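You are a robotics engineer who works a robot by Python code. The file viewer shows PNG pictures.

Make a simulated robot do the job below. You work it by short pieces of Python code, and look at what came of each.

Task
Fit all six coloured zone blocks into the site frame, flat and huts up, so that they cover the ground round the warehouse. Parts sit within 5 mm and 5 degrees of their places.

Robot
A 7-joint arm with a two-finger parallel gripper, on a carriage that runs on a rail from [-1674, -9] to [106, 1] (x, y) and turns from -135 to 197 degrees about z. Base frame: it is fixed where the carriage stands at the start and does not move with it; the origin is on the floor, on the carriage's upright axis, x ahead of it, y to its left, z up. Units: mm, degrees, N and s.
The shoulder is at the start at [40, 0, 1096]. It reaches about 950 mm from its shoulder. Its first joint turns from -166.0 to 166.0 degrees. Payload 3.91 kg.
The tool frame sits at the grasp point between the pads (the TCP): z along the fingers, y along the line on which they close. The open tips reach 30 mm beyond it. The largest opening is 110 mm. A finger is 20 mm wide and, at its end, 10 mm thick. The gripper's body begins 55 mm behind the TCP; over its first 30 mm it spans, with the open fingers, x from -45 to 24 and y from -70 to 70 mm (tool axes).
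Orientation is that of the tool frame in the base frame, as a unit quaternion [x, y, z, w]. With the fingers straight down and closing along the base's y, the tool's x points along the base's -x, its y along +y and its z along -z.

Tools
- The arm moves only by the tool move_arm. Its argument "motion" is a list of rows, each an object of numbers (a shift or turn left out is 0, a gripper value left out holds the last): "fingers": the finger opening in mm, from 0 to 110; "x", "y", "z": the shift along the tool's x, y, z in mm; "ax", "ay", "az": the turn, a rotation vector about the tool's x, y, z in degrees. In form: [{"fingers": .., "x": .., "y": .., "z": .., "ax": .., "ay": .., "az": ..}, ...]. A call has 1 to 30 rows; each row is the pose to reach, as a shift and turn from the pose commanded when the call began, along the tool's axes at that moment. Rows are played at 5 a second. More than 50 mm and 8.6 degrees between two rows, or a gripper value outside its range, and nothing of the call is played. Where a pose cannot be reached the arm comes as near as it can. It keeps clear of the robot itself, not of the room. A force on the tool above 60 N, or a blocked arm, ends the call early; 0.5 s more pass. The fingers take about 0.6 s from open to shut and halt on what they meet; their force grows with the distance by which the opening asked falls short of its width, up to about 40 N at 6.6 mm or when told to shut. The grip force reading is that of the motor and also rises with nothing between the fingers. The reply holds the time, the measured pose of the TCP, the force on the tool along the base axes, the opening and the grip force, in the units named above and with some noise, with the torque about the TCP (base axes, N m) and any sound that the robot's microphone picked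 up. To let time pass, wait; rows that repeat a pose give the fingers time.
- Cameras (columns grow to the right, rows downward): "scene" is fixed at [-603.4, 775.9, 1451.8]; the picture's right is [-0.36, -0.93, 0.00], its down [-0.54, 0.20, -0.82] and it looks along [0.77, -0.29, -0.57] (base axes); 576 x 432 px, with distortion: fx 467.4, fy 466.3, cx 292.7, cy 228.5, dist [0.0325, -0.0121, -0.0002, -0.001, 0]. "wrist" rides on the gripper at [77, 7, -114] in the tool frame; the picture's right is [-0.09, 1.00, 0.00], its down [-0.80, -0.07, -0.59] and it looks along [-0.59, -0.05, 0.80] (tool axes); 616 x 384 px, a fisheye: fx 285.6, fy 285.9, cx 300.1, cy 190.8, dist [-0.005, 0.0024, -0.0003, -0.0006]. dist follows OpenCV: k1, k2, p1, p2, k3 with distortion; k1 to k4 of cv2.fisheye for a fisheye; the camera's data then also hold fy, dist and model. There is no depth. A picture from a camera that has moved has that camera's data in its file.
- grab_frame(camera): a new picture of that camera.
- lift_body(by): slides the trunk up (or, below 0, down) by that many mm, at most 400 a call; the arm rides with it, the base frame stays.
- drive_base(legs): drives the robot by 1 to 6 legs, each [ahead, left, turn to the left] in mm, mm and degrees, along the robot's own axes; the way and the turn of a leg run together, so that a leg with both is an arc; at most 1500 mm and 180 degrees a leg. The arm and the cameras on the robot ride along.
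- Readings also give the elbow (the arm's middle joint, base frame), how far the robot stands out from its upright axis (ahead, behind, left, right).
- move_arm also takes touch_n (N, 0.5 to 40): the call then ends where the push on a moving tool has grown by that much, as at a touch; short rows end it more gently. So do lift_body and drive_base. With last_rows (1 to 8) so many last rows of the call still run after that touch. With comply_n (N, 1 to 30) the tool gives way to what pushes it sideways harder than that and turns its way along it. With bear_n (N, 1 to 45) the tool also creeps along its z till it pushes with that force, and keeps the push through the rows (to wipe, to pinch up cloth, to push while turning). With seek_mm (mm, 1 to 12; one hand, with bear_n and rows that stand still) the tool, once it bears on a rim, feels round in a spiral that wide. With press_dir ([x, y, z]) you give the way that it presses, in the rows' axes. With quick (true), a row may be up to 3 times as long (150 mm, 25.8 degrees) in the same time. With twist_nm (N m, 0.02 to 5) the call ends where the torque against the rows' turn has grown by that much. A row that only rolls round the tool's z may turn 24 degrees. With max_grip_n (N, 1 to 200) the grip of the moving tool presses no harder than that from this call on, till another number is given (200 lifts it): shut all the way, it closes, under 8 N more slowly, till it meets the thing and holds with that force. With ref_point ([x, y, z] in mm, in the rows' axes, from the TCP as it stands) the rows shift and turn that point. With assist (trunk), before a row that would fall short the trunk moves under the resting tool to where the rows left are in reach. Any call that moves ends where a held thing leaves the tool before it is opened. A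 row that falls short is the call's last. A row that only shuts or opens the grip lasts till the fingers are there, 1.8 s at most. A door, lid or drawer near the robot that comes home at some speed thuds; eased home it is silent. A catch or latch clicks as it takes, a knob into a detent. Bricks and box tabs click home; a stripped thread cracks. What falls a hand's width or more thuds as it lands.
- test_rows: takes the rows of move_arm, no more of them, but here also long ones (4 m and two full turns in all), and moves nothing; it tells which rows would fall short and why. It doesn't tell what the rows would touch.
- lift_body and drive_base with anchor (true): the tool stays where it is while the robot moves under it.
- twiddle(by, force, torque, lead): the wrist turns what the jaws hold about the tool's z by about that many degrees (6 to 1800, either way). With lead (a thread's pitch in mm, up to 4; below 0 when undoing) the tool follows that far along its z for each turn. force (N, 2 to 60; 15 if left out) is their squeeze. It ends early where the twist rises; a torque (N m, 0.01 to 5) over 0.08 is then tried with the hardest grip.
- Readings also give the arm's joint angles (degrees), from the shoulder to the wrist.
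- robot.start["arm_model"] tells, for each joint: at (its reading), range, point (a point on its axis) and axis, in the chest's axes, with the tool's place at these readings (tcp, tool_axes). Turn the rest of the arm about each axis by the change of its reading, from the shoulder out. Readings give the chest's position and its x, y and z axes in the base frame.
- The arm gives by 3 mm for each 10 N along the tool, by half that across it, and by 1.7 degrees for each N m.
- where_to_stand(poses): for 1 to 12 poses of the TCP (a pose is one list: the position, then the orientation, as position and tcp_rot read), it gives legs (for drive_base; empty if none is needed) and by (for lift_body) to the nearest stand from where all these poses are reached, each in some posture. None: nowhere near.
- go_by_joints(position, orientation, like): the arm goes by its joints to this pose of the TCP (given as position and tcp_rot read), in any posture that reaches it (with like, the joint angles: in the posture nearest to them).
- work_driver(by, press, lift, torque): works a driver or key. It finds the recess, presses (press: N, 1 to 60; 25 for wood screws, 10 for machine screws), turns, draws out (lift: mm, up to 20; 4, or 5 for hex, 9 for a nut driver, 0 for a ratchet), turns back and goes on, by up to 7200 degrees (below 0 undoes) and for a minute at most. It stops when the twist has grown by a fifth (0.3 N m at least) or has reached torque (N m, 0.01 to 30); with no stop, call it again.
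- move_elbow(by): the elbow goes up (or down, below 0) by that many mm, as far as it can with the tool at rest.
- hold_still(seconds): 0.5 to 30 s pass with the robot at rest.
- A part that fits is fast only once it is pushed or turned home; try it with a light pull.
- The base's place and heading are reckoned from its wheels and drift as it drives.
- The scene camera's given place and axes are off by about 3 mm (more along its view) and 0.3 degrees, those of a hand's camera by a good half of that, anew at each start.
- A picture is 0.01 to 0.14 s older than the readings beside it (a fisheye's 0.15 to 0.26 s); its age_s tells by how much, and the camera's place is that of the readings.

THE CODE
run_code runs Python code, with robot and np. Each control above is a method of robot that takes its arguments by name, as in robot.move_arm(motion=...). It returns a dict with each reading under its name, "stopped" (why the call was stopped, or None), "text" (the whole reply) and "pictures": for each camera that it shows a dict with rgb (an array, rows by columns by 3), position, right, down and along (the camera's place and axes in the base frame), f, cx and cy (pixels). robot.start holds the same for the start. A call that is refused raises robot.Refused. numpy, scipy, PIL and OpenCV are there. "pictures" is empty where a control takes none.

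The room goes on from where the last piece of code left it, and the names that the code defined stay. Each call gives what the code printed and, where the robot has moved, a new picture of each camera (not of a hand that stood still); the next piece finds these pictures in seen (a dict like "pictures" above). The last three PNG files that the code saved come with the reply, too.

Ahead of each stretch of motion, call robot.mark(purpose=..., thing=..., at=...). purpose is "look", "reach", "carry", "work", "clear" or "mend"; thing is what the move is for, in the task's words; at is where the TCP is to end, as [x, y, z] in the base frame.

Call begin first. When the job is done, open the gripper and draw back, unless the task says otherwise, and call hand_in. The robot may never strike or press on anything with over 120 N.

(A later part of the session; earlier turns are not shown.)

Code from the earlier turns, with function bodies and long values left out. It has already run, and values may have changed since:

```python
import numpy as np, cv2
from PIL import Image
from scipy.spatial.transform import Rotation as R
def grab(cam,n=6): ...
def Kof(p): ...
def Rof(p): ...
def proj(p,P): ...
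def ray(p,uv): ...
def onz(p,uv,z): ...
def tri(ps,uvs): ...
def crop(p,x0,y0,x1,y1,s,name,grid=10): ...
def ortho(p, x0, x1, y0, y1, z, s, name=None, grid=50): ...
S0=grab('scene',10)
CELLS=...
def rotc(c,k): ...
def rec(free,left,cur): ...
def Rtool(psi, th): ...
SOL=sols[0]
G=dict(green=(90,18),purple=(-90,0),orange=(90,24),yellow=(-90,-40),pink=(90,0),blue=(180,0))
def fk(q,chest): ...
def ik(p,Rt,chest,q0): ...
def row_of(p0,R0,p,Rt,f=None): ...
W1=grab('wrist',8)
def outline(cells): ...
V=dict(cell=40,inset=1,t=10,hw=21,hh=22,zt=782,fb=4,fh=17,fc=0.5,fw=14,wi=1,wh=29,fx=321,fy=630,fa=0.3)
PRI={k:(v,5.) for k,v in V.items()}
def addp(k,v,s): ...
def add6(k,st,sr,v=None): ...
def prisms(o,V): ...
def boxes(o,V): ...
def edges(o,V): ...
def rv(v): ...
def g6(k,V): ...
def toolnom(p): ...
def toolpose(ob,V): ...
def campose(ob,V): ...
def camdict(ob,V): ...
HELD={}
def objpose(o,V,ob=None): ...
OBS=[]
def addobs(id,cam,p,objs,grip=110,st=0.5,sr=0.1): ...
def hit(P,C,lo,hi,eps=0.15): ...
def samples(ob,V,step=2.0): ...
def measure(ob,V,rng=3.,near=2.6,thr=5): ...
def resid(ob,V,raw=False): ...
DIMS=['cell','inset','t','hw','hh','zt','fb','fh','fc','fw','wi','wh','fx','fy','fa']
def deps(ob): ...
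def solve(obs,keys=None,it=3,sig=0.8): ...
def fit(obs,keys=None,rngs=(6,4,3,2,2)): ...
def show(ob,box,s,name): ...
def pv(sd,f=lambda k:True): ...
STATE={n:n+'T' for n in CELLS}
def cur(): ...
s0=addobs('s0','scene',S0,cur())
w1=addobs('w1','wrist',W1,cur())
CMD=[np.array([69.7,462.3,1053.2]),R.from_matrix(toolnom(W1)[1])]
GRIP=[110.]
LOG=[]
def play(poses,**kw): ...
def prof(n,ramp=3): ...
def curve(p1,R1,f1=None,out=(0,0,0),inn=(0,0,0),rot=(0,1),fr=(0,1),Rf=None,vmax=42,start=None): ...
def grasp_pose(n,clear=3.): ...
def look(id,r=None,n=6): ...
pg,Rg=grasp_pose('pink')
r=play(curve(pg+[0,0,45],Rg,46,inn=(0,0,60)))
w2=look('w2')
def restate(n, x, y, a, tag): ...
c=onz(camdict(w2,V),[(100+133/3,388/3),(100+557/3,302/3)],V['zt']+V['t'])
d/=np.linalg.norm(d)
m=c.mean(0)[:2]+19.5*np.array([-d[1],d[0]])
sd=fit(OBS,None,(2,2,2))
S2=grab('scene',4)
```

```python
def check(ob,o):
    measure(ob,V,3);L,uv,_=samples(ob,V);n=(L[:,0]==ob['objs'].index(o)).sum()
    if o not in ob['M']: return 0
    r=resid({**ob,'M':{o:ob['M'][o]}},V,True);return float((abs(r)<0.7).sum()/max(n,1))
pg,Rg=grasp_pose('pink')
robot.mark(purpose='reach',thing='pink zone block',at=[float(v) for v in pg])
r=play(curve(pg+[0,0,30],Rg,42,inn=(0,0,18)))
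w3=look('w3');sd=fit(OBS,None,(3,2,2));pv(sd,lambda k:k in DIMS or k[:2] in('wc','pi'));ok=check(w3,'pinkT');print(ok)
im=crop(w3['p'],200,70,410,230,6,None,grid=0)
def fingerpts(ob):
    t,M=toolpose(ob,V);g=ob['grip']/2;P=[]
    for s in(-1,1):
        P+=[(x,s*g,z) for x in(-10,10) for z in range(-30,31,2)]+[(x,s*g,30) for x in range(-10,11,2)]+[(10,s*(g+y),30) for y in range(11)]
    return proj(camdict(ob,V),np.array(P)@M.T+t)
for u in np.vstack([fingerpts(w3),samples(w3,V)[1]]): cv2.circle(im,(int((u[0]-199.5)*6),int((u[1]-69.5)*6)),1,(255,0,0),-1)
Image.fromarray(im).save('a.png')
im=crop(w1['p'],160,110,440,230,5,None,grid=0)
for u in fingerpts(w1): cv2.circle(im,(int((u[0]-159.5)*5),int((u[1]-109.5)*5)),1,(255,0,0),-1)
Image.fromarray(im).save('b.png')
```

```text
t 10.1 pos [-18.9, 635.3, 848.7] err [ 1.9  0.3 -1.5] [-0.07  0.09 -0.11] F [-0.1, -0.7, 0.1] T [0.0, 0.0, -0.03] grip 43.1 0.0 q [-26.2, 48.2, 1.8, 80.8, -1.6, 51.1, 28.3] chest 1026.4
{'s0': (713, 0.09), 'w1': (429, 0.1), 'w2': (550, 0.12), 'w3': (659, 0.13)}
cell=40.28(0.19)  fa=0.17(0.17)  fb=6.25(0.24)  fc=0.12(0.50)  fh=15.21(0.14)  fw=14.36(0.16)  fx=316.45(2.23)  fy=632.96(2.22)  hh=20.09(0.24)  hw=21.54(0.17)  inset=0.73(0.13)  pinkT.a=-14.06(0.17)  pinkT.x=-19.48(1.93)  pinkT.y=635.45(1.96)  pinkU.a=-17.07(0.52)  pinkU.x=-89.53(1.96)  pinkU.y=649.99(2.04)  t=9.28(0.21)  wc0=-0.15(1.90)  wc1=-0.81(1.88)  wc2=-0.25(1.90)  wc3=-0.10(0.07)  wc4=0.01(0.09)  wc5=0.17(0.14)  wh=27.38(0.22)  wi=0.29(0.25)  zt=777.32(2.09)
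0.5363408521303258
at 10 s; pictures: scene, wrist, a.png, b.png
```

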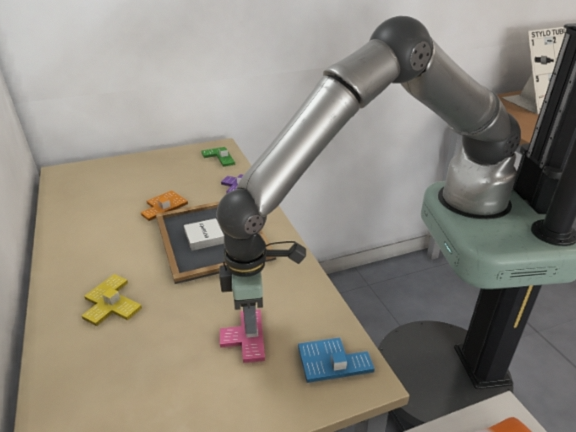

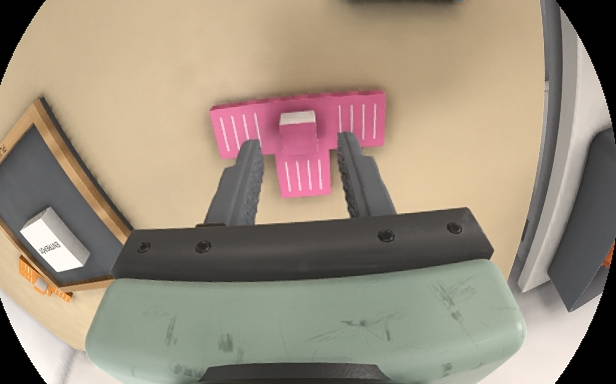

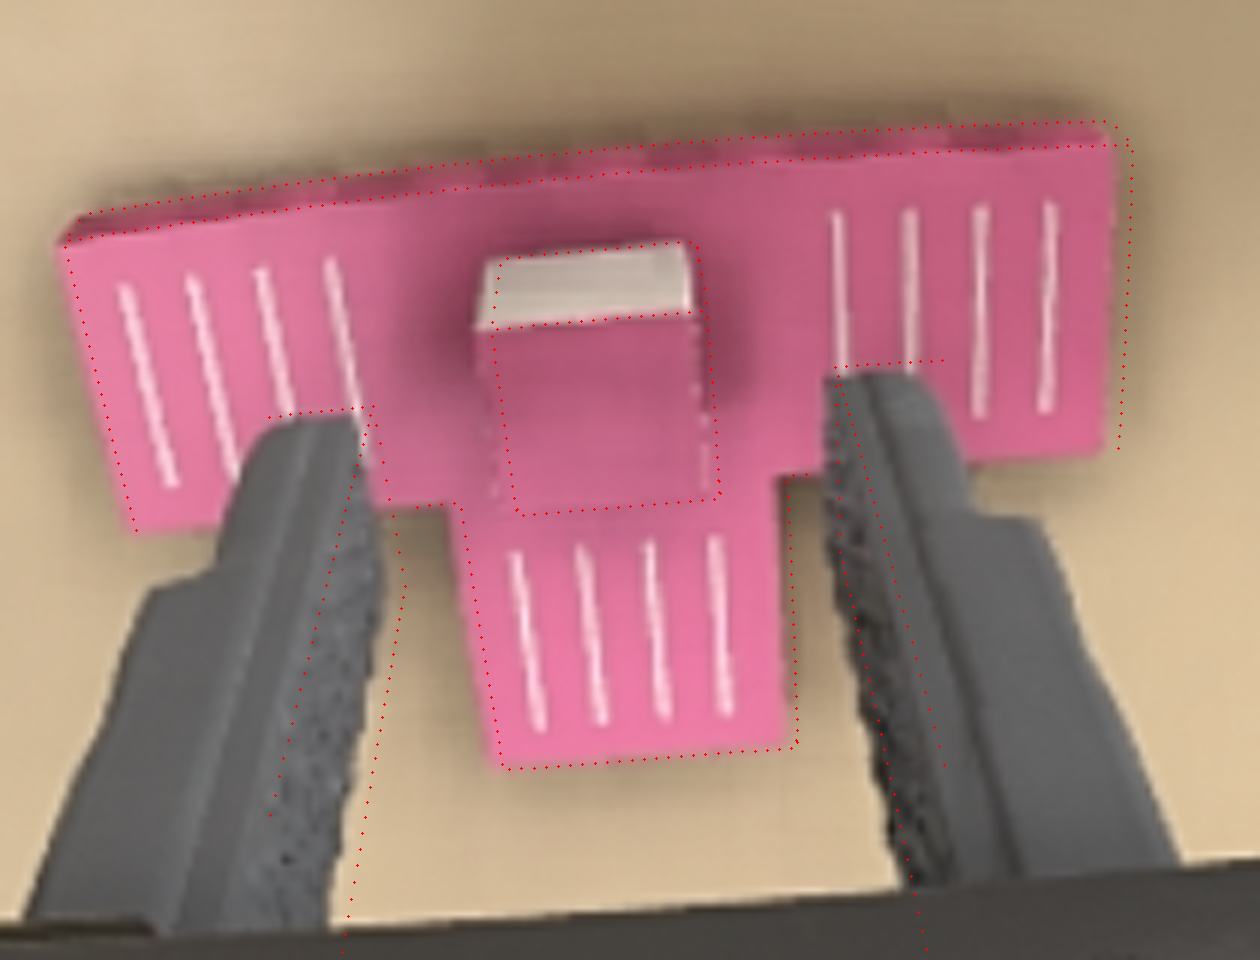

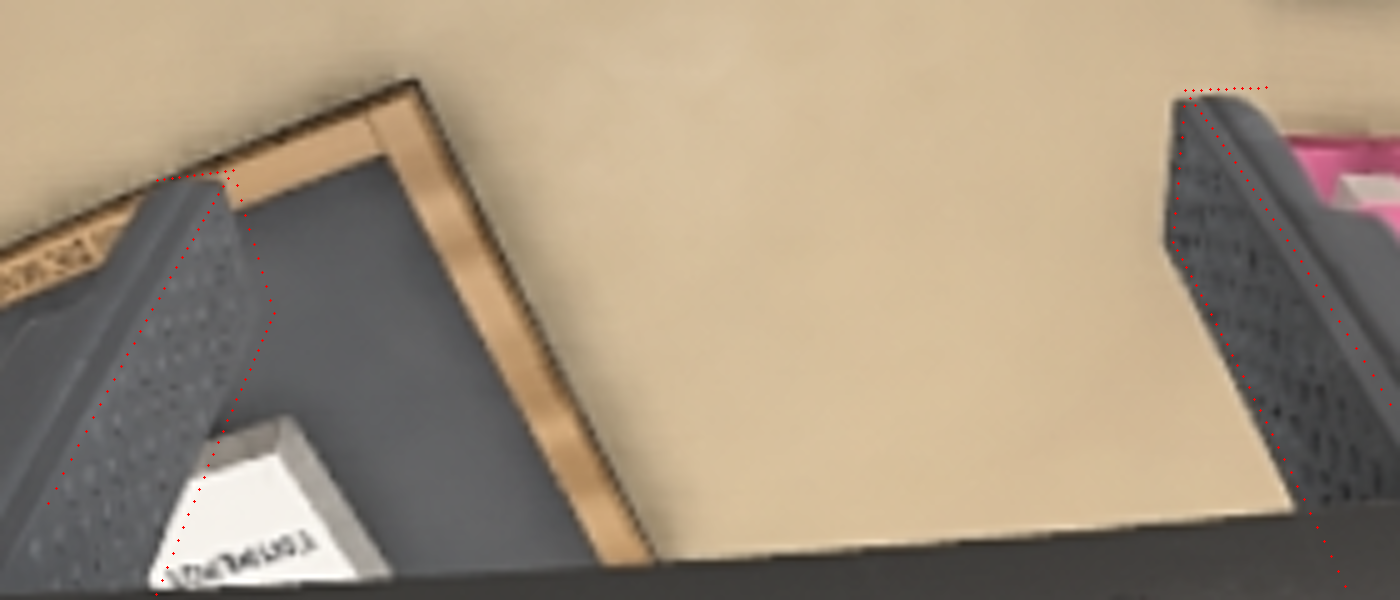

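```python
w3b=look('w3b');print(w3['tool'][0],w3b['tool'][0],w3['p']['age_s'],w3b['p']['age_s'])
addp('wc1',0.5,0.5);addp('wc0',0.3,1.2)
for k in list(V):
    if k[-3:] in('T.x','U.x') or k in('fx','sc0'): V[k]-=1.3
sd=fit([w3,w3b],lambda k:k[:2]=='w3',(5,4,4,2))
sd=fit(OBS,None,(4,3,2,2));pv(sd,lambda k:k in DIMS or k[0] in'wp')
for o in (w2,w3,w3b): print(toolpose(o,V)[0].round(2),check(o,'pinkT'))
def showf(ob,box,s,name):
    im=crop(ob['p'],*box,s,None,grid=0)
    for u in np.vstack([fingerpts(ob),samples(ob,V)[1]]): cv2.circle(im,(int((u[0]-box[0]+.5)*s),int((u[1]-box[1]+.5)*s)),1,(255,0,0),-1)
    Image.fromarray(im).save(name)
showf(w3b,(200,70,410,230),6,'a.png')
Image.fromarray(np.clip(128+(w3['p']['rgb']-w3b['p']['rgb'])*4,0,255).astype(np.uint8)).resize((1232,768)).save('c.png')
```

```text
[-18.56269392 635.35572307 850.2966332 ] [-18.56269392 635.35572307 850.2966332 ] 0.216 0.216
{'w3': (745, 0.11), 'w3b': (743, 0.11)}
{'s0': (715, 0.1), 'w1': (435, 0.11), 'w2': (539, 0.12), 'w3': (742, 0.1), 'w3b': (742, 0.09)}
cell=40.21(0.14)  fa=0.04(0.16)  fb=6.25(0.20)  fc=0.68(0.35)  fh=15.31(0.11)  fw=14.40(0.14)  fx=317.31(1.19)  fy=632.68(1.57)  hh=20.12(0.21)  hw=21.64(0.15)  inset=0.56(0.08)  pinkT.a=-14.20(0.15)  pinkT.x=-19.13(0.69)  pinkT.y=635.76(1.23)  pinkU.a=-17.23(0.51)  pinkU.x=-89.87(0.81)  pinkU.y=650.76(1.41)  purpleT.a=46.65(1.00)  purpleT.x=540.04(1.89)  purpleT.y=493.60(2.01)  t=9.23(0.18)  w1.0=0.96(0.44)  w1.1=-0.30(0.45)  w1.2=-0.36(0.44)  w1.3=-0.06(0.08)  w1.4=-0.02(0.07)  w1.5=-0.12(0.08)  w2.0=1.42(0.35)  w2.1=-0.07(0.34)  w2.2=-0.23(0.38)  w2.3=-0.01(0.08)  w2.4=0.12(0.06)  w2.5=0.11(0.06)  w3.0=-1.16(0.29)  w3.1=0.16(0.29)  w3.2=0.30(0.32)  w3.3=0.04(0.07)  w3.4=-0.04(0.06)  w3.5=-0.03(0.06)  w3b.0=-1.16(0.29)  w3b.1=0.16(0.29)  w3b.2=0.30(0.32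)  w3b.3=0.04(0.07)  w3b.4=-0.04(0.06)  w3b.5=-0.03(0.06)  wc0=0.13(1.18)  wc1=0.44(0.50)  wc2=-0.23(1.90)  wc3=-0.13(0.06)  wc4=0.01(0.08)  wc5=0.30(0.14)  wh=27.52(0.18)  wi=0.19(0.21)  zt=775.77(2.04)
[-87.93 646.8  869.23] 0.6953846153846154
[-19.73 635.52 850.6 ] 0.7920792079207921
[-19.72 635.51 850.6 ] 0.7970297029702971
at 10 s; pictures: a.png, c.png
```

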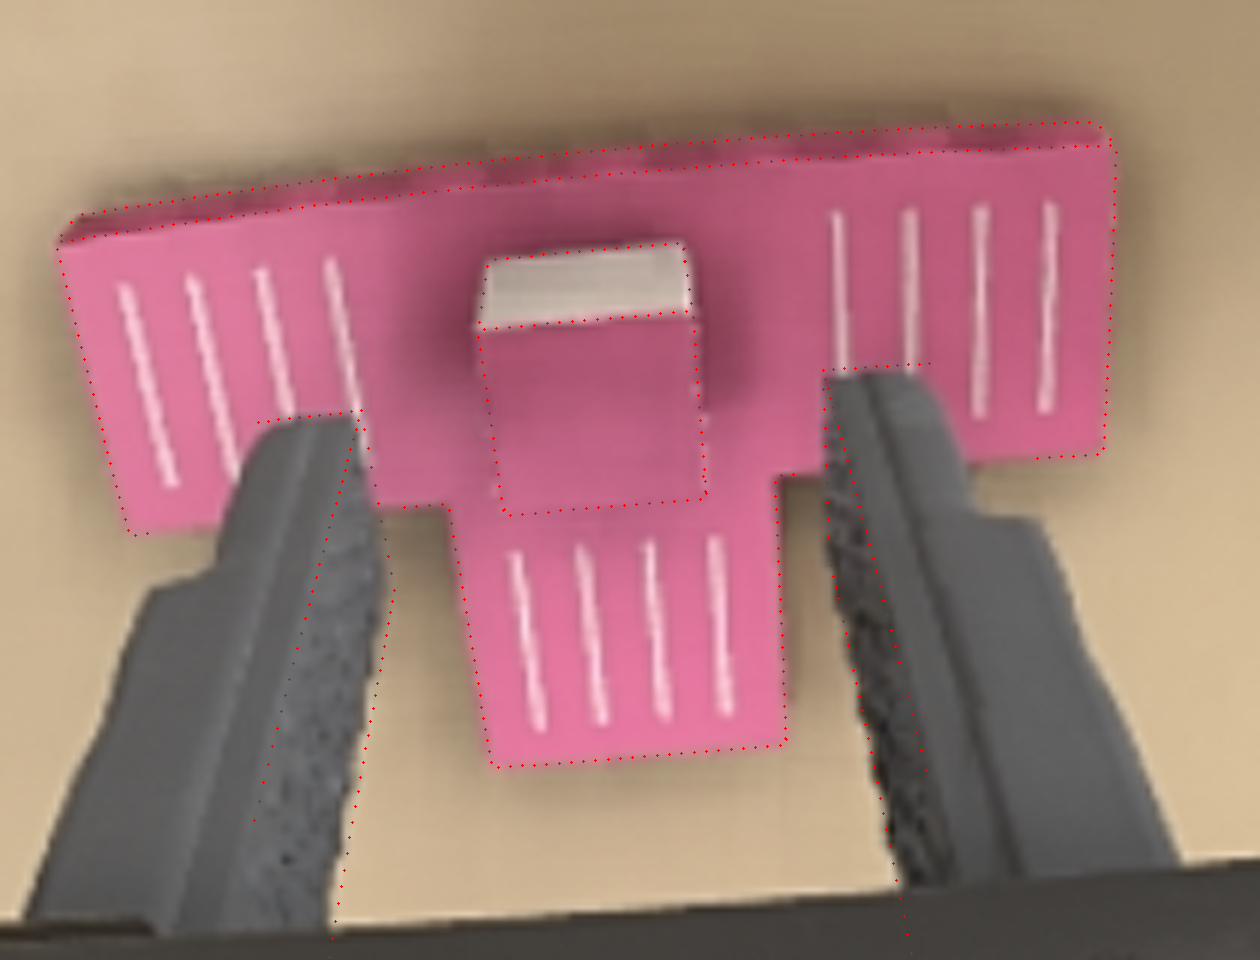

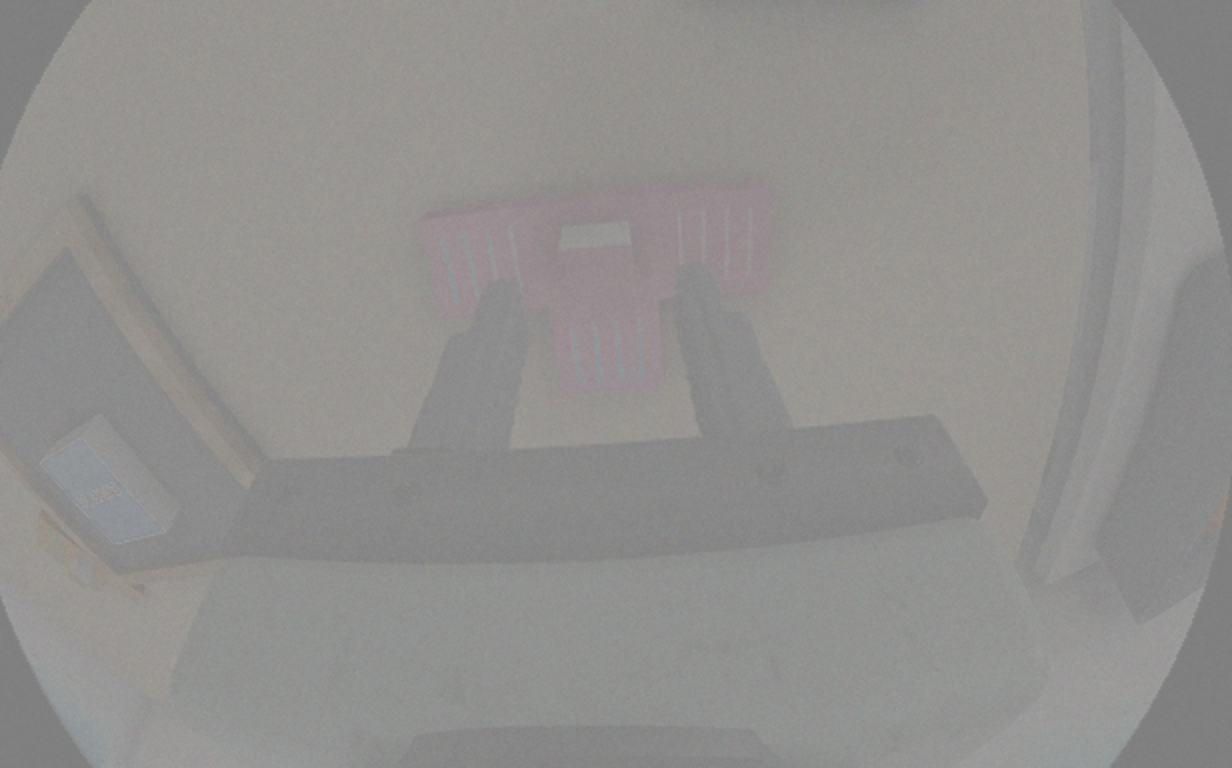

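```python
OBS[:]=[o for o in OBS if o['id']!='w3b']
for o in('w1','w2','w3'):
    for i in range(6): PRI[o+'.%d'%i]=(0,[1.1,.8,.6,.1,.1,.15][i])
def look(id,r=None,n=6):
    p=grab('wrist',n);ob=addobs(id,'wrist',p,cur(),grip=(r or LOG[-1][2])['grip_width']);ob['cmd']=(CMD[0].copy(),CMD[1]);ob['r']=LOG[-1][2]
    for i in range(6): PRI[id+'.%d'%i]=(0,[1.1,.8,.6,.1,.1,.15][i])
    return ob
sd=fit(OBS,None,(2,2));pv(sd,lambda k:k in DIMS or k[0] in'w' or 'pinkT' in k)
def tocmd(ob,p,Rt):
    t,M=toolpose(ob,V);return CMD[0]+(p-t),Rt*R.from_matrix(M).inv()*CMD[1]
pg,Rg=grasp_pose('pink',3.5);pc,Rc=tocmd(w3,pg,Rg);print(pg,pc-CMD[0],np.degrees((Rc*CMD[1].inv()).as_rotvec()))
r=play(curve(pc,Rc,34,vmax=16))
if not r['stopped'] and abs(r['contact_force'][2])<4:
    r=play([(pc,Rc,0)],max_grip_n=25)
    w4=look('w4');showf(w4,(180,70,430,240),5,'a.png')
```

```text
{'s0': (713, 0.09), 'w1': (434, 0.09), 'w2': (541, 0.09), 'w3': (746, 0.09)}
cell=40.25(0.18)  fa=0.24(0.19)  fb=6.26(0.24)  fc=0.41(0.39)  fh=15.29(0.14)  fw=14.40(0.16)  fx=315.86(1.58)  fy=633.28(1.81)  hh=20.19(0.24)  hw=21.64(0.17)  inset=0.62(0.10)  pinkT.a=-14.04(0.19)  pinkT.x=-20.43(0.95)  pinkT.y=635.53(1.36)  t=9.31(0.21)  w1.0=1.38(0.83)  w1.1=-0.13(0.68)  w1.2=-0.38(0.53)  w1.3=-0.02(0.09)  w1.4=0.04(0.07)  w1.5=-0.08(0.11)  w2.0=1.05(0.73)  w2.1=-0.17(0.56)  w2.2=-0.38(0.46)  w2.3=-0.01(0.08)  w2.4=0.06(0.07)  w2.5=0.10(0.10)  w3.0=-2.11(0.67)  w3.1=0.21(0.52)  w3.2=0.79(0.46)  w3.3=0.03(0.08)  w3.4=-0.05(0.07)  w3.5=-0.07(0.10)  wc0=0.35(1.18)  wc1=0.43(0.50)  wc2=-0.20(1.90)  wc3=-0.15(0.07)  wc4=0.05(0.10)  wc5=0.11(0.16)  wh=27.51(0.22)  wi=0.26(0.23)  zt=776.13(2.17)
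[-20.43415944 635.53038209 818.94276842] [ 2.39334397e-01 -3.20308996e-02 -3.21396796e+01] [-0.01270675 -0.1375652   0.10826797]
t 11.1 pos [-20.5, 634.2, 819.5] err [ 0.1 -0.8  1.4] [ 0.01  0.14 -0.22] F [0.6, -0.7, 4.9] T [-0.01, -0.08, 0.0] grip 33.7 0.2 q [-26.4, 51.0, 1.7, 80.7, -1.7, 48.3, 28.5] chest 1026.5
at 11 s; pictures: scene, wrist
```

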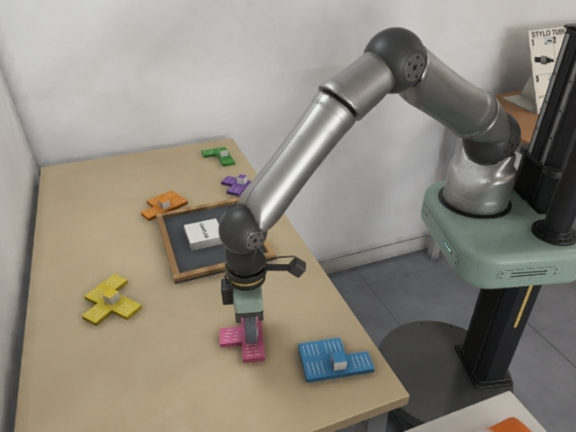

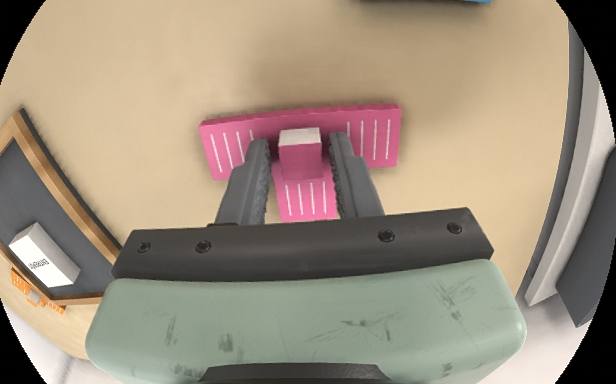

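```python
w4=look('w4');print(w4['tool'][0])
sd=fit([w4],lambda k:k[:2]=='w4',(6,5,4,2))
sd=fit(OBS,None,(2,2));pv(sd,lambda k:k in DIMS or k[0] in'w' or 'pinkT' in k)
print(toolpose(w4,V)[0]-30,V['zt']+V['t'])
showf(w4,(180,70,430,240),5,'a.png')
```

```text
[-19.06759305 635.57360529 821.8794459 ]
{'w4': (666, 0.14)}
{'s0': (712, 0.09), 'w1': (442, 0.1), 'w2': (542, 0.09), 'w3': (749, 0.1), 'w4': (666, 0.13)}
cell=40.21(0.16)  fa=0.22(0.18)  fb=6.27(0.20)  fc=0.53(0.36)  fh=15.32(0.11)  fw=14.44(0.14)  fx=316.05(1.43)  fy=632.90(1.74)  hh=20.26(0.18)  hw=21.76(0.13)  inset=0.55(0.08)  pinkT.a=-14.09(0.18)  pinkT.x=-20.26(0.86)  pinkT.y=635.40(1.30)  t=9.31(0.17)  w1.0=1.41(0.78)  w1.1=-0.12(0.65)  w1.2=-0.34(0.53)  w1.3=-0.01(0.09)  w1.4=0.06(0.07)  w1.5=-0.10(0.11)  w2.0=1.14(0.63)  w2.1=-0.12(0.49)  w2.2=-0.47(0.43)  w2.3=0.03(0.08)  w2.4=0.09(0.06)  w2.5=0.05(0.09)  w3.0=-2.01(0.57)  w3.1=0.21(0.44)  w3.2=0.62(0.37)  w3.3=0.07(0.08)  w3.4=-0.04(0.06)  w3.5=-0.12(0.08)  w4.0=-0.23(0.58)  w4.1=-0.06(0.44)  w4.2=0.21(0.40)  w4.3=-0.10(0.08)  w4.4=-0.07(0.06)  w4.5=0.12(0.08)  wc0=0.35(1.18)  wc1=0.43(0.50)  wc2=-0.19(1.90)  wc3=-0.11(0.06)  wc4=0.11(0.08)  wc5=0.11(0.16)  wh=27.56(0.19)  wi=0.20(0.22)  zt=775.86(2.09)
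[-49.29722064 605.5131803  792.09150886] 785.1666961557366
at 11 s; pictures: a.png
```

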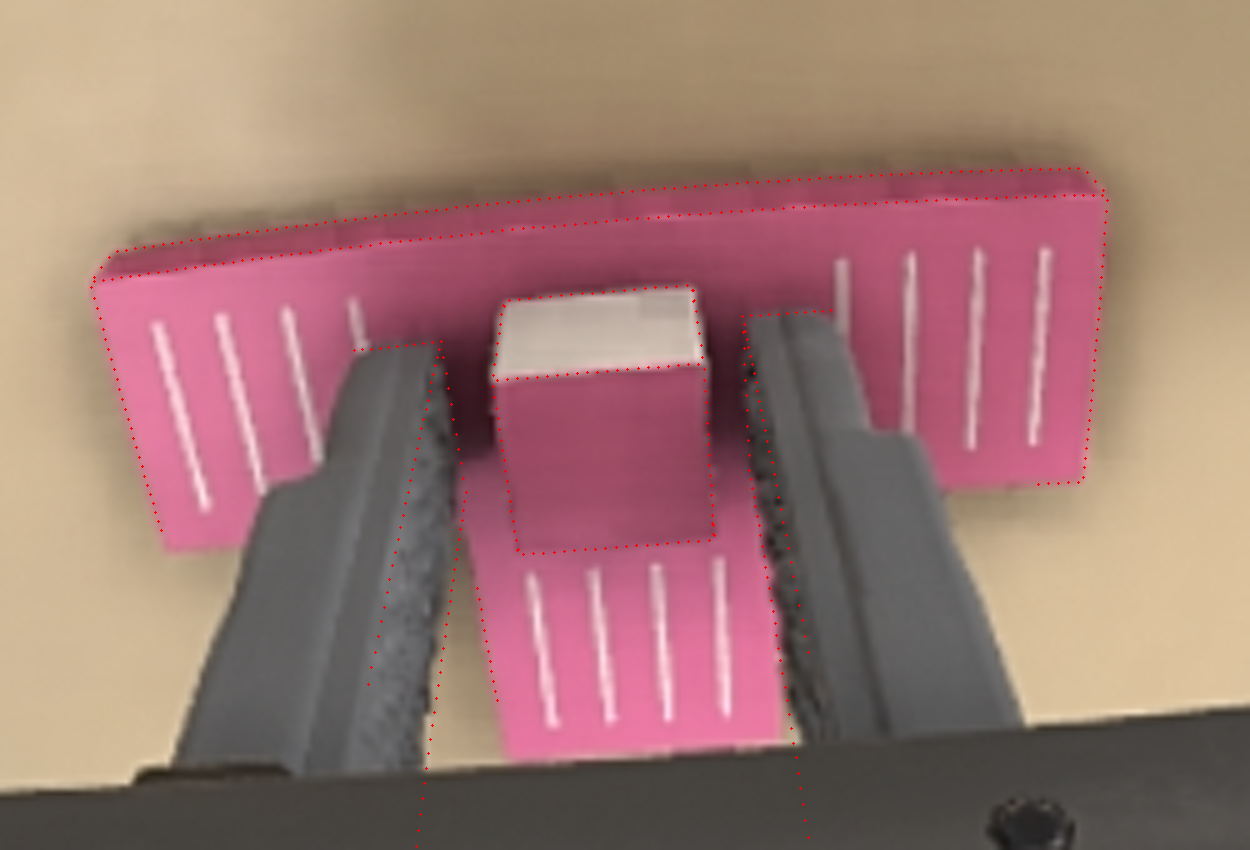

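```python
r=robot.hold_still(seconds=0.5);print(r['text'])
w5=look('w5',r);print(w5['tool'][0])
sd=fit([w5],lambda k:k[:2]=='w5',(6,5,4,2))
print(toolpose(w4,V)[0],toolpose(w5,V)[0])
showf(w5,(180,70,430,240),5,'a.png')
Image.fromarray(np.clip(128+(w4['p']['rgb']-w5['p']['rgb'])*4,0,255).astype(np.uint8)).resize((1232,768)).save('c.png')
```

```text
time_s: 11.6
position: [-20.5, 634.2, 819.5]
tcp_rot: [-0.615, 0.789, 0.0, 0.0]
contact_force: [1.3, -1.4, 3.9]
mean force: [0.73, -0.97, 4.71]
wrist_torque: [-0.01, 0.0, 0.02]
grip_width: 33.7
grasp_force: 0.2
joint angles: [-26.4, 51.0, 1.6, 80.8, -1.7, 48.3, 28.5]
elbow: [55.6, 353.3, 1238.2]
trunk travel left (down, up): [-471.0, 119.0]
robot x, y, heading: [110.0, -3.4, 75.9]
stands out: [642.0, 616.0, 1960.0, 229.0]
chest position: [110.4, 0.3, 1026.4]
chest axes: [[0.2468, 0.9691, 0.0003], [-0.9691, 0.2468, 0.0001], [0.0001, -0.0003, 1.0]]
[-19.02232857 635.57336652 821.88936738]
{'w5': (656, 0.13)}
[-19.29722064 635.5131803  822.09150886] [-19.14078223 635.51765845 819.25348739]
at 12 s; pictures: scene, wrist, a.png, c.png
```

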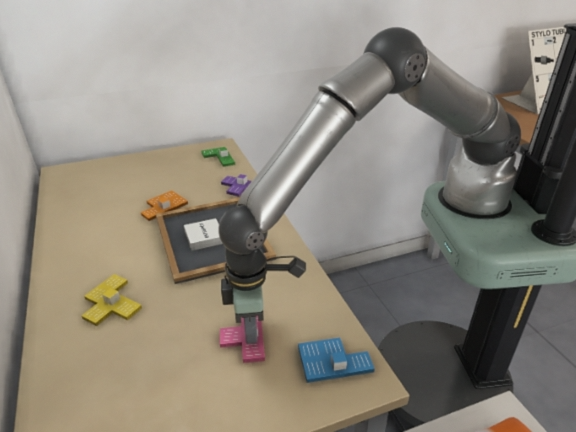

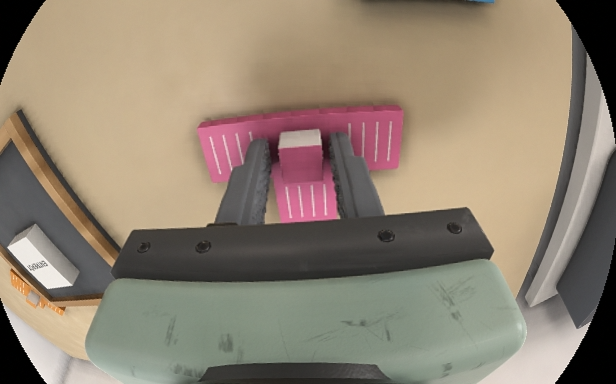

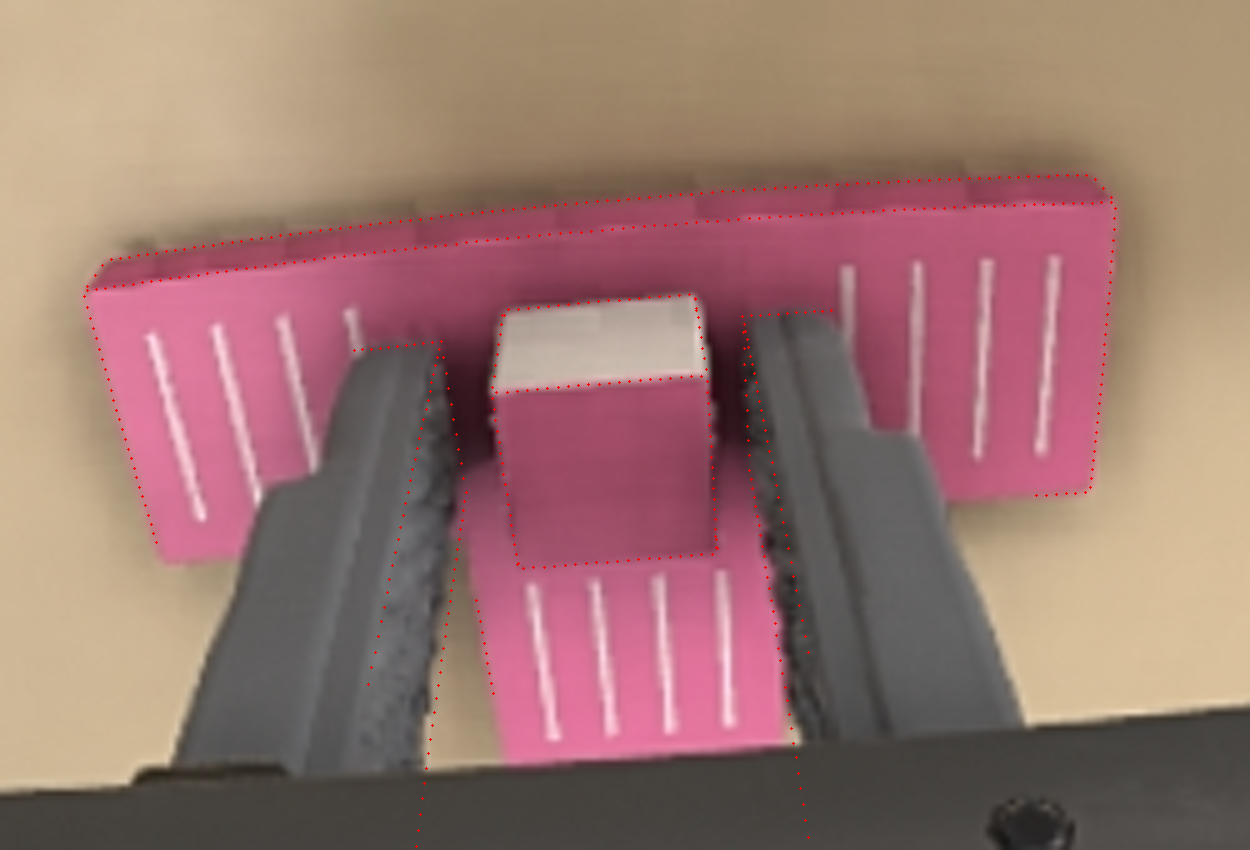

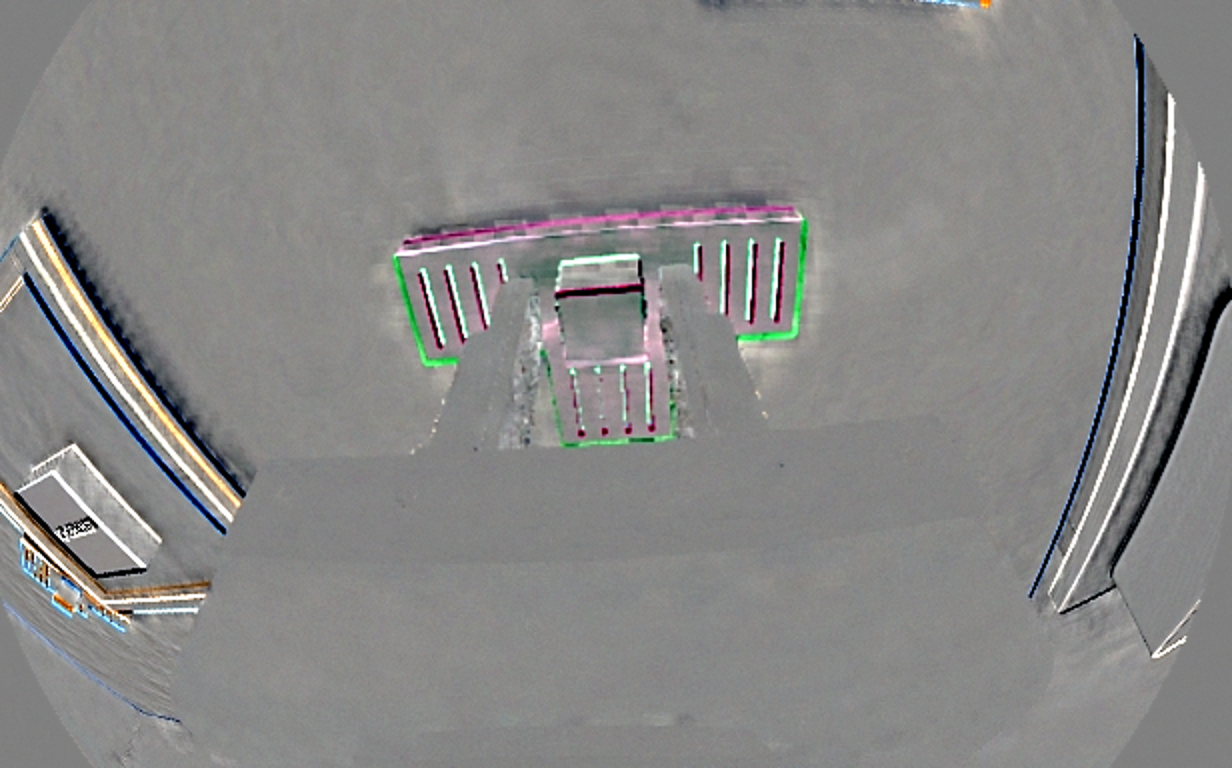

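```python
for o in('w1','w2','w3','w4'):
    for i in range(6): PRI[o+'.%d'%i]=([0,0,2.5,0,0,0][i],[2.5,1.5,2,.15,.15,.2][i])
OBS[:]=[o for o in OBS if o['id']!='w4']
dw=np.array([2.0,.6,-3.4])-[V['wc%d'%i] for i in range(3)]
for ob in OBS[1:]:
    d=-toolpose(ob,V)[1]@dw+[0,0,5.5]
    for i in range(3): V[ob['id']+'.%d'%i]+=d[i]
V['zt']+=5.5;V['sc2']+=5.5
addp('wc0',2.0,.7);addp('wc1',.6,.4);addp('wc2',-3.4,.5);PRI['cell']=(40,.3)
sd=fit(OBS,None,(2,2,2));pv(sd,lambda k:k in DIMS or k[0] in'ws' or 'pinkT' in k)
print(toolpose(w5,V)[0],V['zt']+V['t']+30)
pc=CMD[0]+[-0.8,0,5.0]
r=play([(pc,CMD[1],28),(pc,CMD[1],0)],max_grip_n=25)
w6=look('w6');sd=fit([w6],lambda k:k[:2]=='w6',(6,5,4,2));pv(sd);print(w6['tool'][0],check(w6,'pinkT'))
showf(w6,(180,70,430,240),5,'a.png')
```

```text
{'s0': (712, 0.09), 'w1': (442, 0.1), 'w2': (556, 0.09), 'w3': (747, 0.1), 'w5': (660, 0.13)}
cell=39.99(0.18)  fa=0.27(0.21)  fb=6.25(0.20)  fc=0.42(0.35)  fh=15.23(0.12)  fw=14.36(0.15)  fx=313.38(1.89)  fy=631.02(1.62)  hh=20.17(0.18)  hw=21.63(0.14)  inset=0.57(0.08)  pinkT.a=-14.03(0.20)  pinkT.x=-20.93(1.02)  pinkT.y=633.33(1.03)  sc0=-6.21(2.70)  sc1=1.88(3.26)  sc2=2.00(2.72)  sc3=0.17(0.14)  sc4=0.14(0.09)  sc5=-0.20(0.21)  t=9.27(0.17)  w1.0=1.42(1.18)  w1.1=0.55(1.02)  w1.2=1.02(1.10)  w1.3=0.03(0.13)  w1.4=0.12(0.09)  w1.5=-0.09(0.13)  w2.0=1.80(0.93)  w2.1=-0.41(0.68)  w2.2=2.00(0.72)  w2.3=0.01(0.10)  w2.4=0.09(0.08)  w2.5=0.04(0.10)  w3.0=-1.96(0.87)  w3.1=0.00(0.61)  w3.2=3.53(0.58)  w3.3=0.06(0.09)  w3.4=0.00(0.07)  w3.5=-0.13(0.10)  w5.0=-0.02(0.87)  w5.1=-0.08(0.60)  w5.2=0.07(0.54)  w5.3=-0.05(0.08)  w5.4=-0.06(0.07)  w5.5=0.08(0.10)  wc0=2.00(0.70)  wc1=0.57(0.40)  wc2=-3.39(0.50)  wc3=-0.10(0.08)  wc4=0.08(0.09)  wc5=0.05(0.18)  wh=27.41(0.20)  wi=0.24(0.20)  zt=783.00(1.09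)
[-19.04663383 635.49809374 821.95486974] 822.262341639393
t 12.9 pos [-21.5, 634.4, 822.2] err [-0.1 -0.6 -0.9] [ 0.01  0.14 -0.22] F [0.1, 0.0, 0.0] T [0.02, -0.01, -0.01] grip 21.5 22.7 q [-26.5, 50.7, 1.6, 80.9, -1.7, 48.4, 28.6] chest 1026.4
{'w6': (617, 0.13)}
w6.0=0.72(0.10)  w6.1=0.29(0.10)  w6.2=1.34(0.16)  w6.3=-0.06(0.07)  w6.4=0.04(0.03)  w6.5=-0.12(0.03)
[-21.09268752 634.82385946 822.44482681] 0.9021406727828746
at 13 s; pictures: scene, wrist, a.png
```

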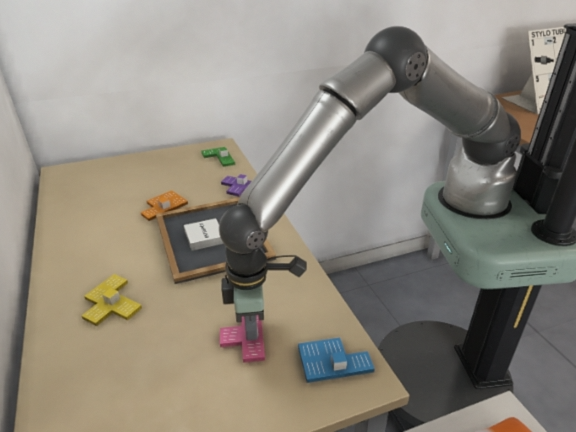

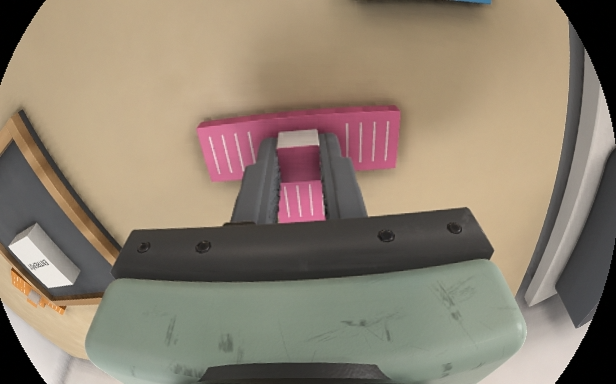

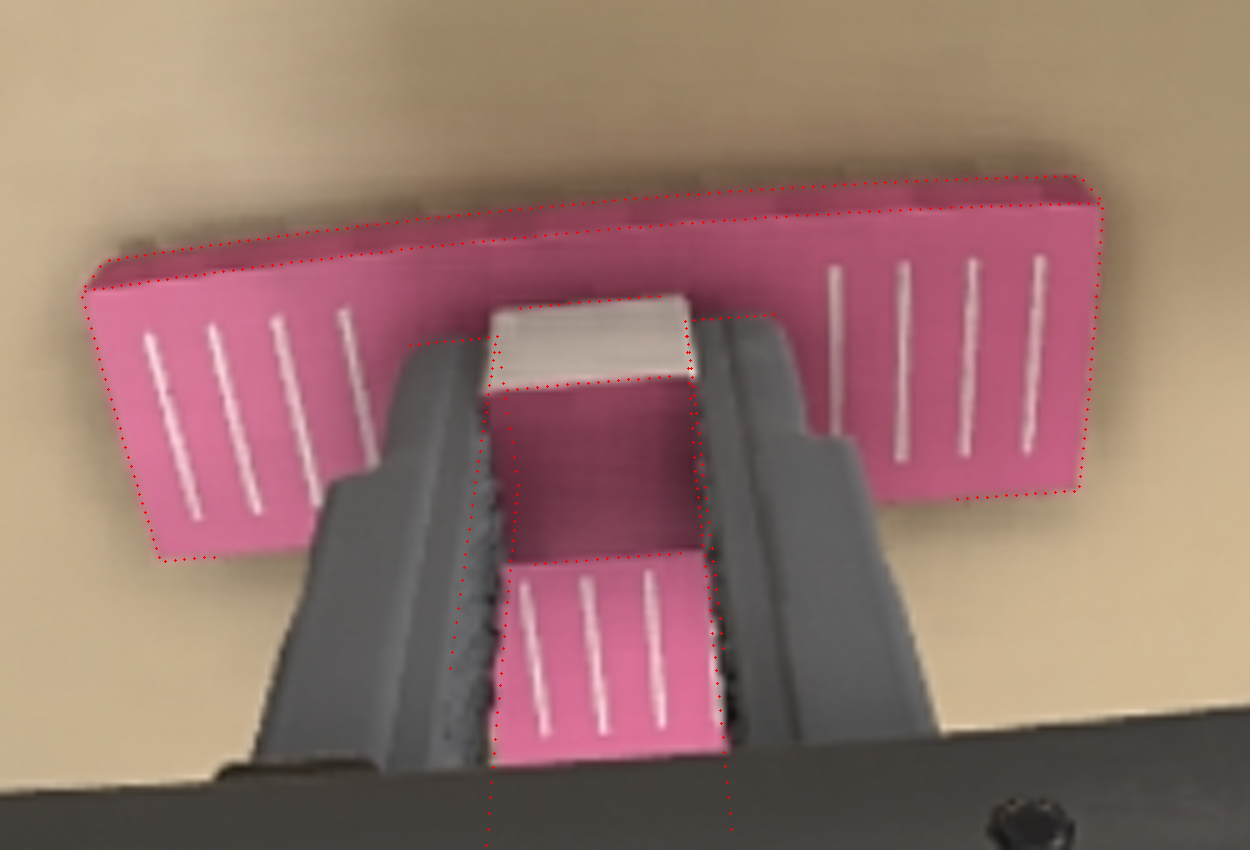

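```python
def prof(n,ramp=3):
    i=np.arange(n);v=np.minimum(np.minimum((i+.6)/ramp,((n-i-.92)/ramp)**1.5),1);return np.cumsum(v)/v.sum()
def take(n,ob):
    t,M=toolpose(ob,V);to,Mo=objpose(STATE[n],V,ob)
    HELD[n+'H']=(M.T@(to-t),M.T@Mo);add6(n+'H.',.7,.35);STATE[n]=n+'H';print('in hand',HELD[n+'H'][0].round(2))
def slot(n,h=0,off=(0,0,0)):
    (i,j),k=SOL[n];t,M=objpose('frame',V);c=V['cell']
    return t+M@np.array([(i-2.5)*c+off[0],(j-2)*c+off[1],V['fb']+h]),rv([0,0,V['fa']+90*k+off[2]])
def toolfor(n,h,off=(0,0,0)):
    ts,Ms=slot(n,h,off);t0,R0=HELD[n+'H'];d,M=g6(n+'H.',V);Rt=Ms@(M@R0).T
    return ts-Rt@(t0+d),R.from_matrix(Rt)
def err(n,ob=None):
    t,M=objpose(STATE[n],V,ob);ts,Ms=slot(n);e=np.r_[objpose('frame',V)[1].T@(t-ts),np.degrees(R.from_matrix(M@Ms.T).as_rotvec())];print(n,'offset from its place',e.round(2));return e
take('pink',w6)
pc,Rc=tocmd(w6,*toolfor('pink',26))
robot.mark(purpose='carry',thing='pink zone block',at=[float(v) for v in pc-[0,0,26]])
rows=curve(pc,Rc,out=(0,0,90),inn=(0,0,60),rot=(.1,.9));print(len(rows))
r=play(rows)
w7=look('w7');sd=fit([w7],lambda k:k[:2]=='w7' or 'H.' in k,(8,6,5,4,2));pv(sd);err('pink',w7)
showf(w7,(60,0,560,250),3,'a.png')
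```

```text
in hand [ 1.84  0.15 40.78]
15
t 16.6 pos [374.6, 552.9, 855.8] err [ 1.8 -0.1  0.5] [ 0.06 -0.11 -0.07] F [0.5, 0.4, -1.1] T [-0.05, -0.02, 0.01] grip 21.5 22.8 q [14.3, 42.6, 3.5, 91.0, -3.5, 46.3, -23.9] chest 1026.4
{'w7': (1189, 0.22)}
pinkH.0=0.17(0.10)  pinkH.1=-0.09(0.11)  pinkH.2=-0.19(0.18)  pinkH.3=-0.02(0.28)  pinkH.4=0.26(0.20)  pinkH.5=0.02(0.14)  w7.0=1.73(0.13)  w7.1=-0.50(0.09)  w7.2=1.54(0.08)  w7.3=-0.15(0.07)  w7.4=0.01(0.04)  w7.5=-0.04(0.02)
pink offset from its place [-0.08 -0.84 28.28 -0.09 -0.08  0.26]
at 17 s; pictures: scene, wrist, a.png
```

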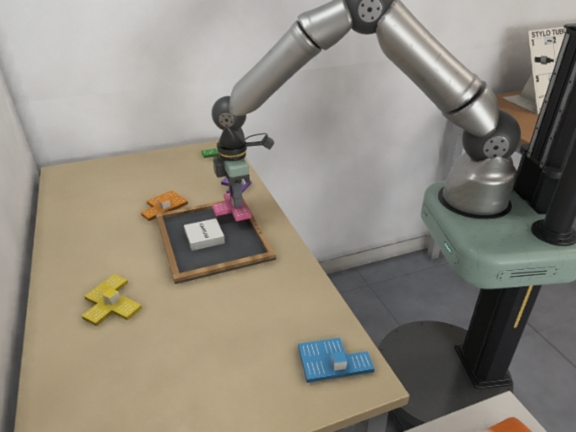

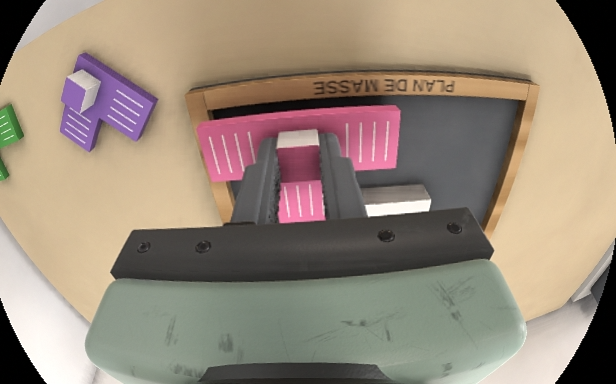

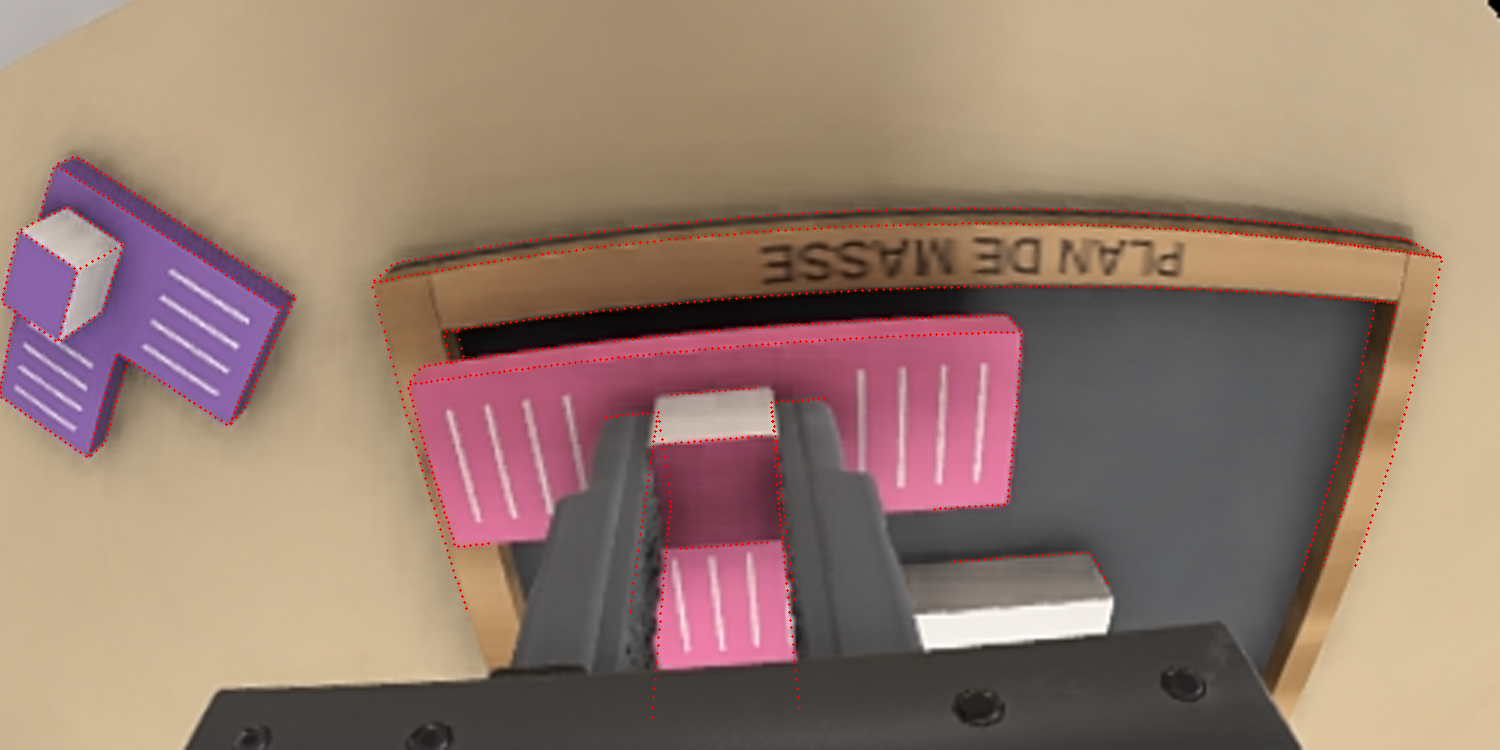

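```python
def edges(o,V):
    A=[];B=[];PR=prisms(o,V)
    for v,z0,z1 in PR:
        n=len(v);lo=np.c_[v,np.full(n,z0)];hi=np.c_[v,np.full(n,z1)]
        A+=[hi,lo,lo];B+=[np.roll(hi,-1,0),np.roll(lo,-1,0),hi]
    if o=='frame':
        m=np.c_[PR[1][0],np.full(4,V['fb'])];A.append(m);B.append(np.roll(m,-1,0))
    return np.vstack(A),np.vstack(B)
GB=lambda g:[((-45,-74,-100),(22.5,74,-54)),((-12,g-1.5,-60),(12,g+12,32)),((-12,-g-12,-60),(12,-g+1.5,32)),((-13,g-1.5,-60),(13,g+19,3)),((-13,-g-19,-60),(13,-g+1.5,3))]
def samples(ob,V,step=2.0):
    p=camdict(ob,V);C=p['position'];L=[]
    for oi,o in enumerate(ob['objs']):
        t,M=objpose(o,V,ob);A,B=edges(o,V);A=A@M.T+t;B=B@M.T+t
        ln=np.linalg.norm(proj(p,A)-proj(p,B),axis=1)
        for e in range(len(A)):
            n=int(min(ln[e],600)/step)
            if n: s=(np.arange(n)+.5)/n;d=B[e]-A[e];L.append(np.c_[np.full(n,oi),np.full(n,e),s,A[e]+s[:,None]*d,np.tile(d/np.linalg.norm(d),(n,1))])
    L=np.vstack(L);P=L[:,3:6];uv=proj(p,P);tg=proj(p,P+0.2*L[:,6:9])-uv;tg/=np.linalg.norm(tg,axis=1,keepdims=True)
    H,W=p['rgb'].shape[:2];ok=(uv[:,0]>4)&(uv[:,0]<W-5)&(uv[:,1]>4)&(uv[:,1]<H-5)
    for o in ob['objs']:
        t,M=objpose(o,V,ob);Pl=(P-t)@M;Cl=(C-t)@M
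        for lo,hi in boxes(o,V): ok&=~hit(Pl,Cl,lo,hi)
    if ob['cam']=='wrist':
        ok&=np.hypot(uv[:,0]-300,uv[:,1]-191)<305
        t,M=toolpose(ob,V);Pl=(P-t)@M;Cl=(C-t)@M
        for lo,hi in GB(ob['grip']/2): ok&=~hit(Pl,Cl,lo,hi)
    if 'mask' in ob: ok&=ob['mask'](uv)
    return L[ok],uv[ok],tg[ok]
import time;t0=time.time()
sd=fit(OBS,None,(3,2,2));pv(sd,lambda k:k in DIMS or k[0] in'w' or 'pinkH' in k);err('pink',w7);print(time.time()-t0)
showf(w7,(170,60,370,235),7,'a.png');showf(w7,(350,55,550,235),7,'b.png')
```

```text
{'s0': (670, 0.1), 'w1': (318, 0.08), 'w2': (671, 0.1), 'w3': (863, 0.11), 'w5': (784, 0.13), 'w6': (748, 0.13), 'w7': (1169, 0.14)}
cell=39.95(0.11)  fa=0.38(0.12)  fb=6.39(0.08)  fc=0.52(0.23)  fh=15.40(0.09)  fw=13.87(0.07)  fx=312.12(0.88)  fy=631.05(0.82)  hh=20.09(0.12)  hw=21.58(0.09)  inset=0.57(0.06)  pinkH.0=0.17(0.51)  pinkH.1=0.05(0.38)  pinkH.2=-0.10(0.49)  pinkH.3=0.06(0.20)  pinkH.4=0.20(0.22)  pinkH.5=0.04(0.15)  t=9.40(0.11)  w1.0=1.09(0.78)  w1.1=0.67(0.83)  w1.2=-0.17(0.72)  w1.3=0.04(0.12)  w1.4=0.11(0.07)  w1.5=-0.04(0.10)  w2.0=1.44(0.73)  w2.1=-0.49(0.55)  w2.2=1.19(0.56)  w2.3=0.01(0.09)  w2.4=0.08(0.07)  w2.5=0.06(0.08)  w3.0=-2.40(0.64)  w3.1=-0.04(0.47)  w3.2=2.66(0.39)  w3.3=0.08(0.08)  w3.4=-0.02(0.06)  w3.5=-0.10(0.08)  w5.0=-0.50(0.64)  w5.1=-0.16(0.46)  w5.2=-0.69(0.36)  w5.3=-0.03(0.07)  w5.4=-0.07(0.06)  w5.5=0.12(0.08)  w6.0=0.30(0.64)  w6.1=0.19(0.46)  w6.2=0.60(0.36)  w6.3=-0.02(0.07)  w6.4=0.04(0.06)  w6.5=-0.07(0.08)  w7.0=0.39(0.90)  w7.1=-0.09(0.68)  w7.2=0.42(0.37)  w7.3=-0.04(0.08)  w7.4=-0.02(0.07)  w7.5=-0.02(0.09)  wc0=1.86(0.52)  wc1=0.56(0.35)  wc2=-3.34(0.43)  wc3=-0.13(0.05)  wc4=0.12(0.07)  wc5=0.03(0.11)  wh=27.50(0.13)  wi=0.48(0.11)  zt=782.10(0.61)
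pink offset from its place [-0.37 -0.59 27.83  0.08 -0.18  0.14]
3.692708969116211
at 17 s; pictures: a.png, b.png
```

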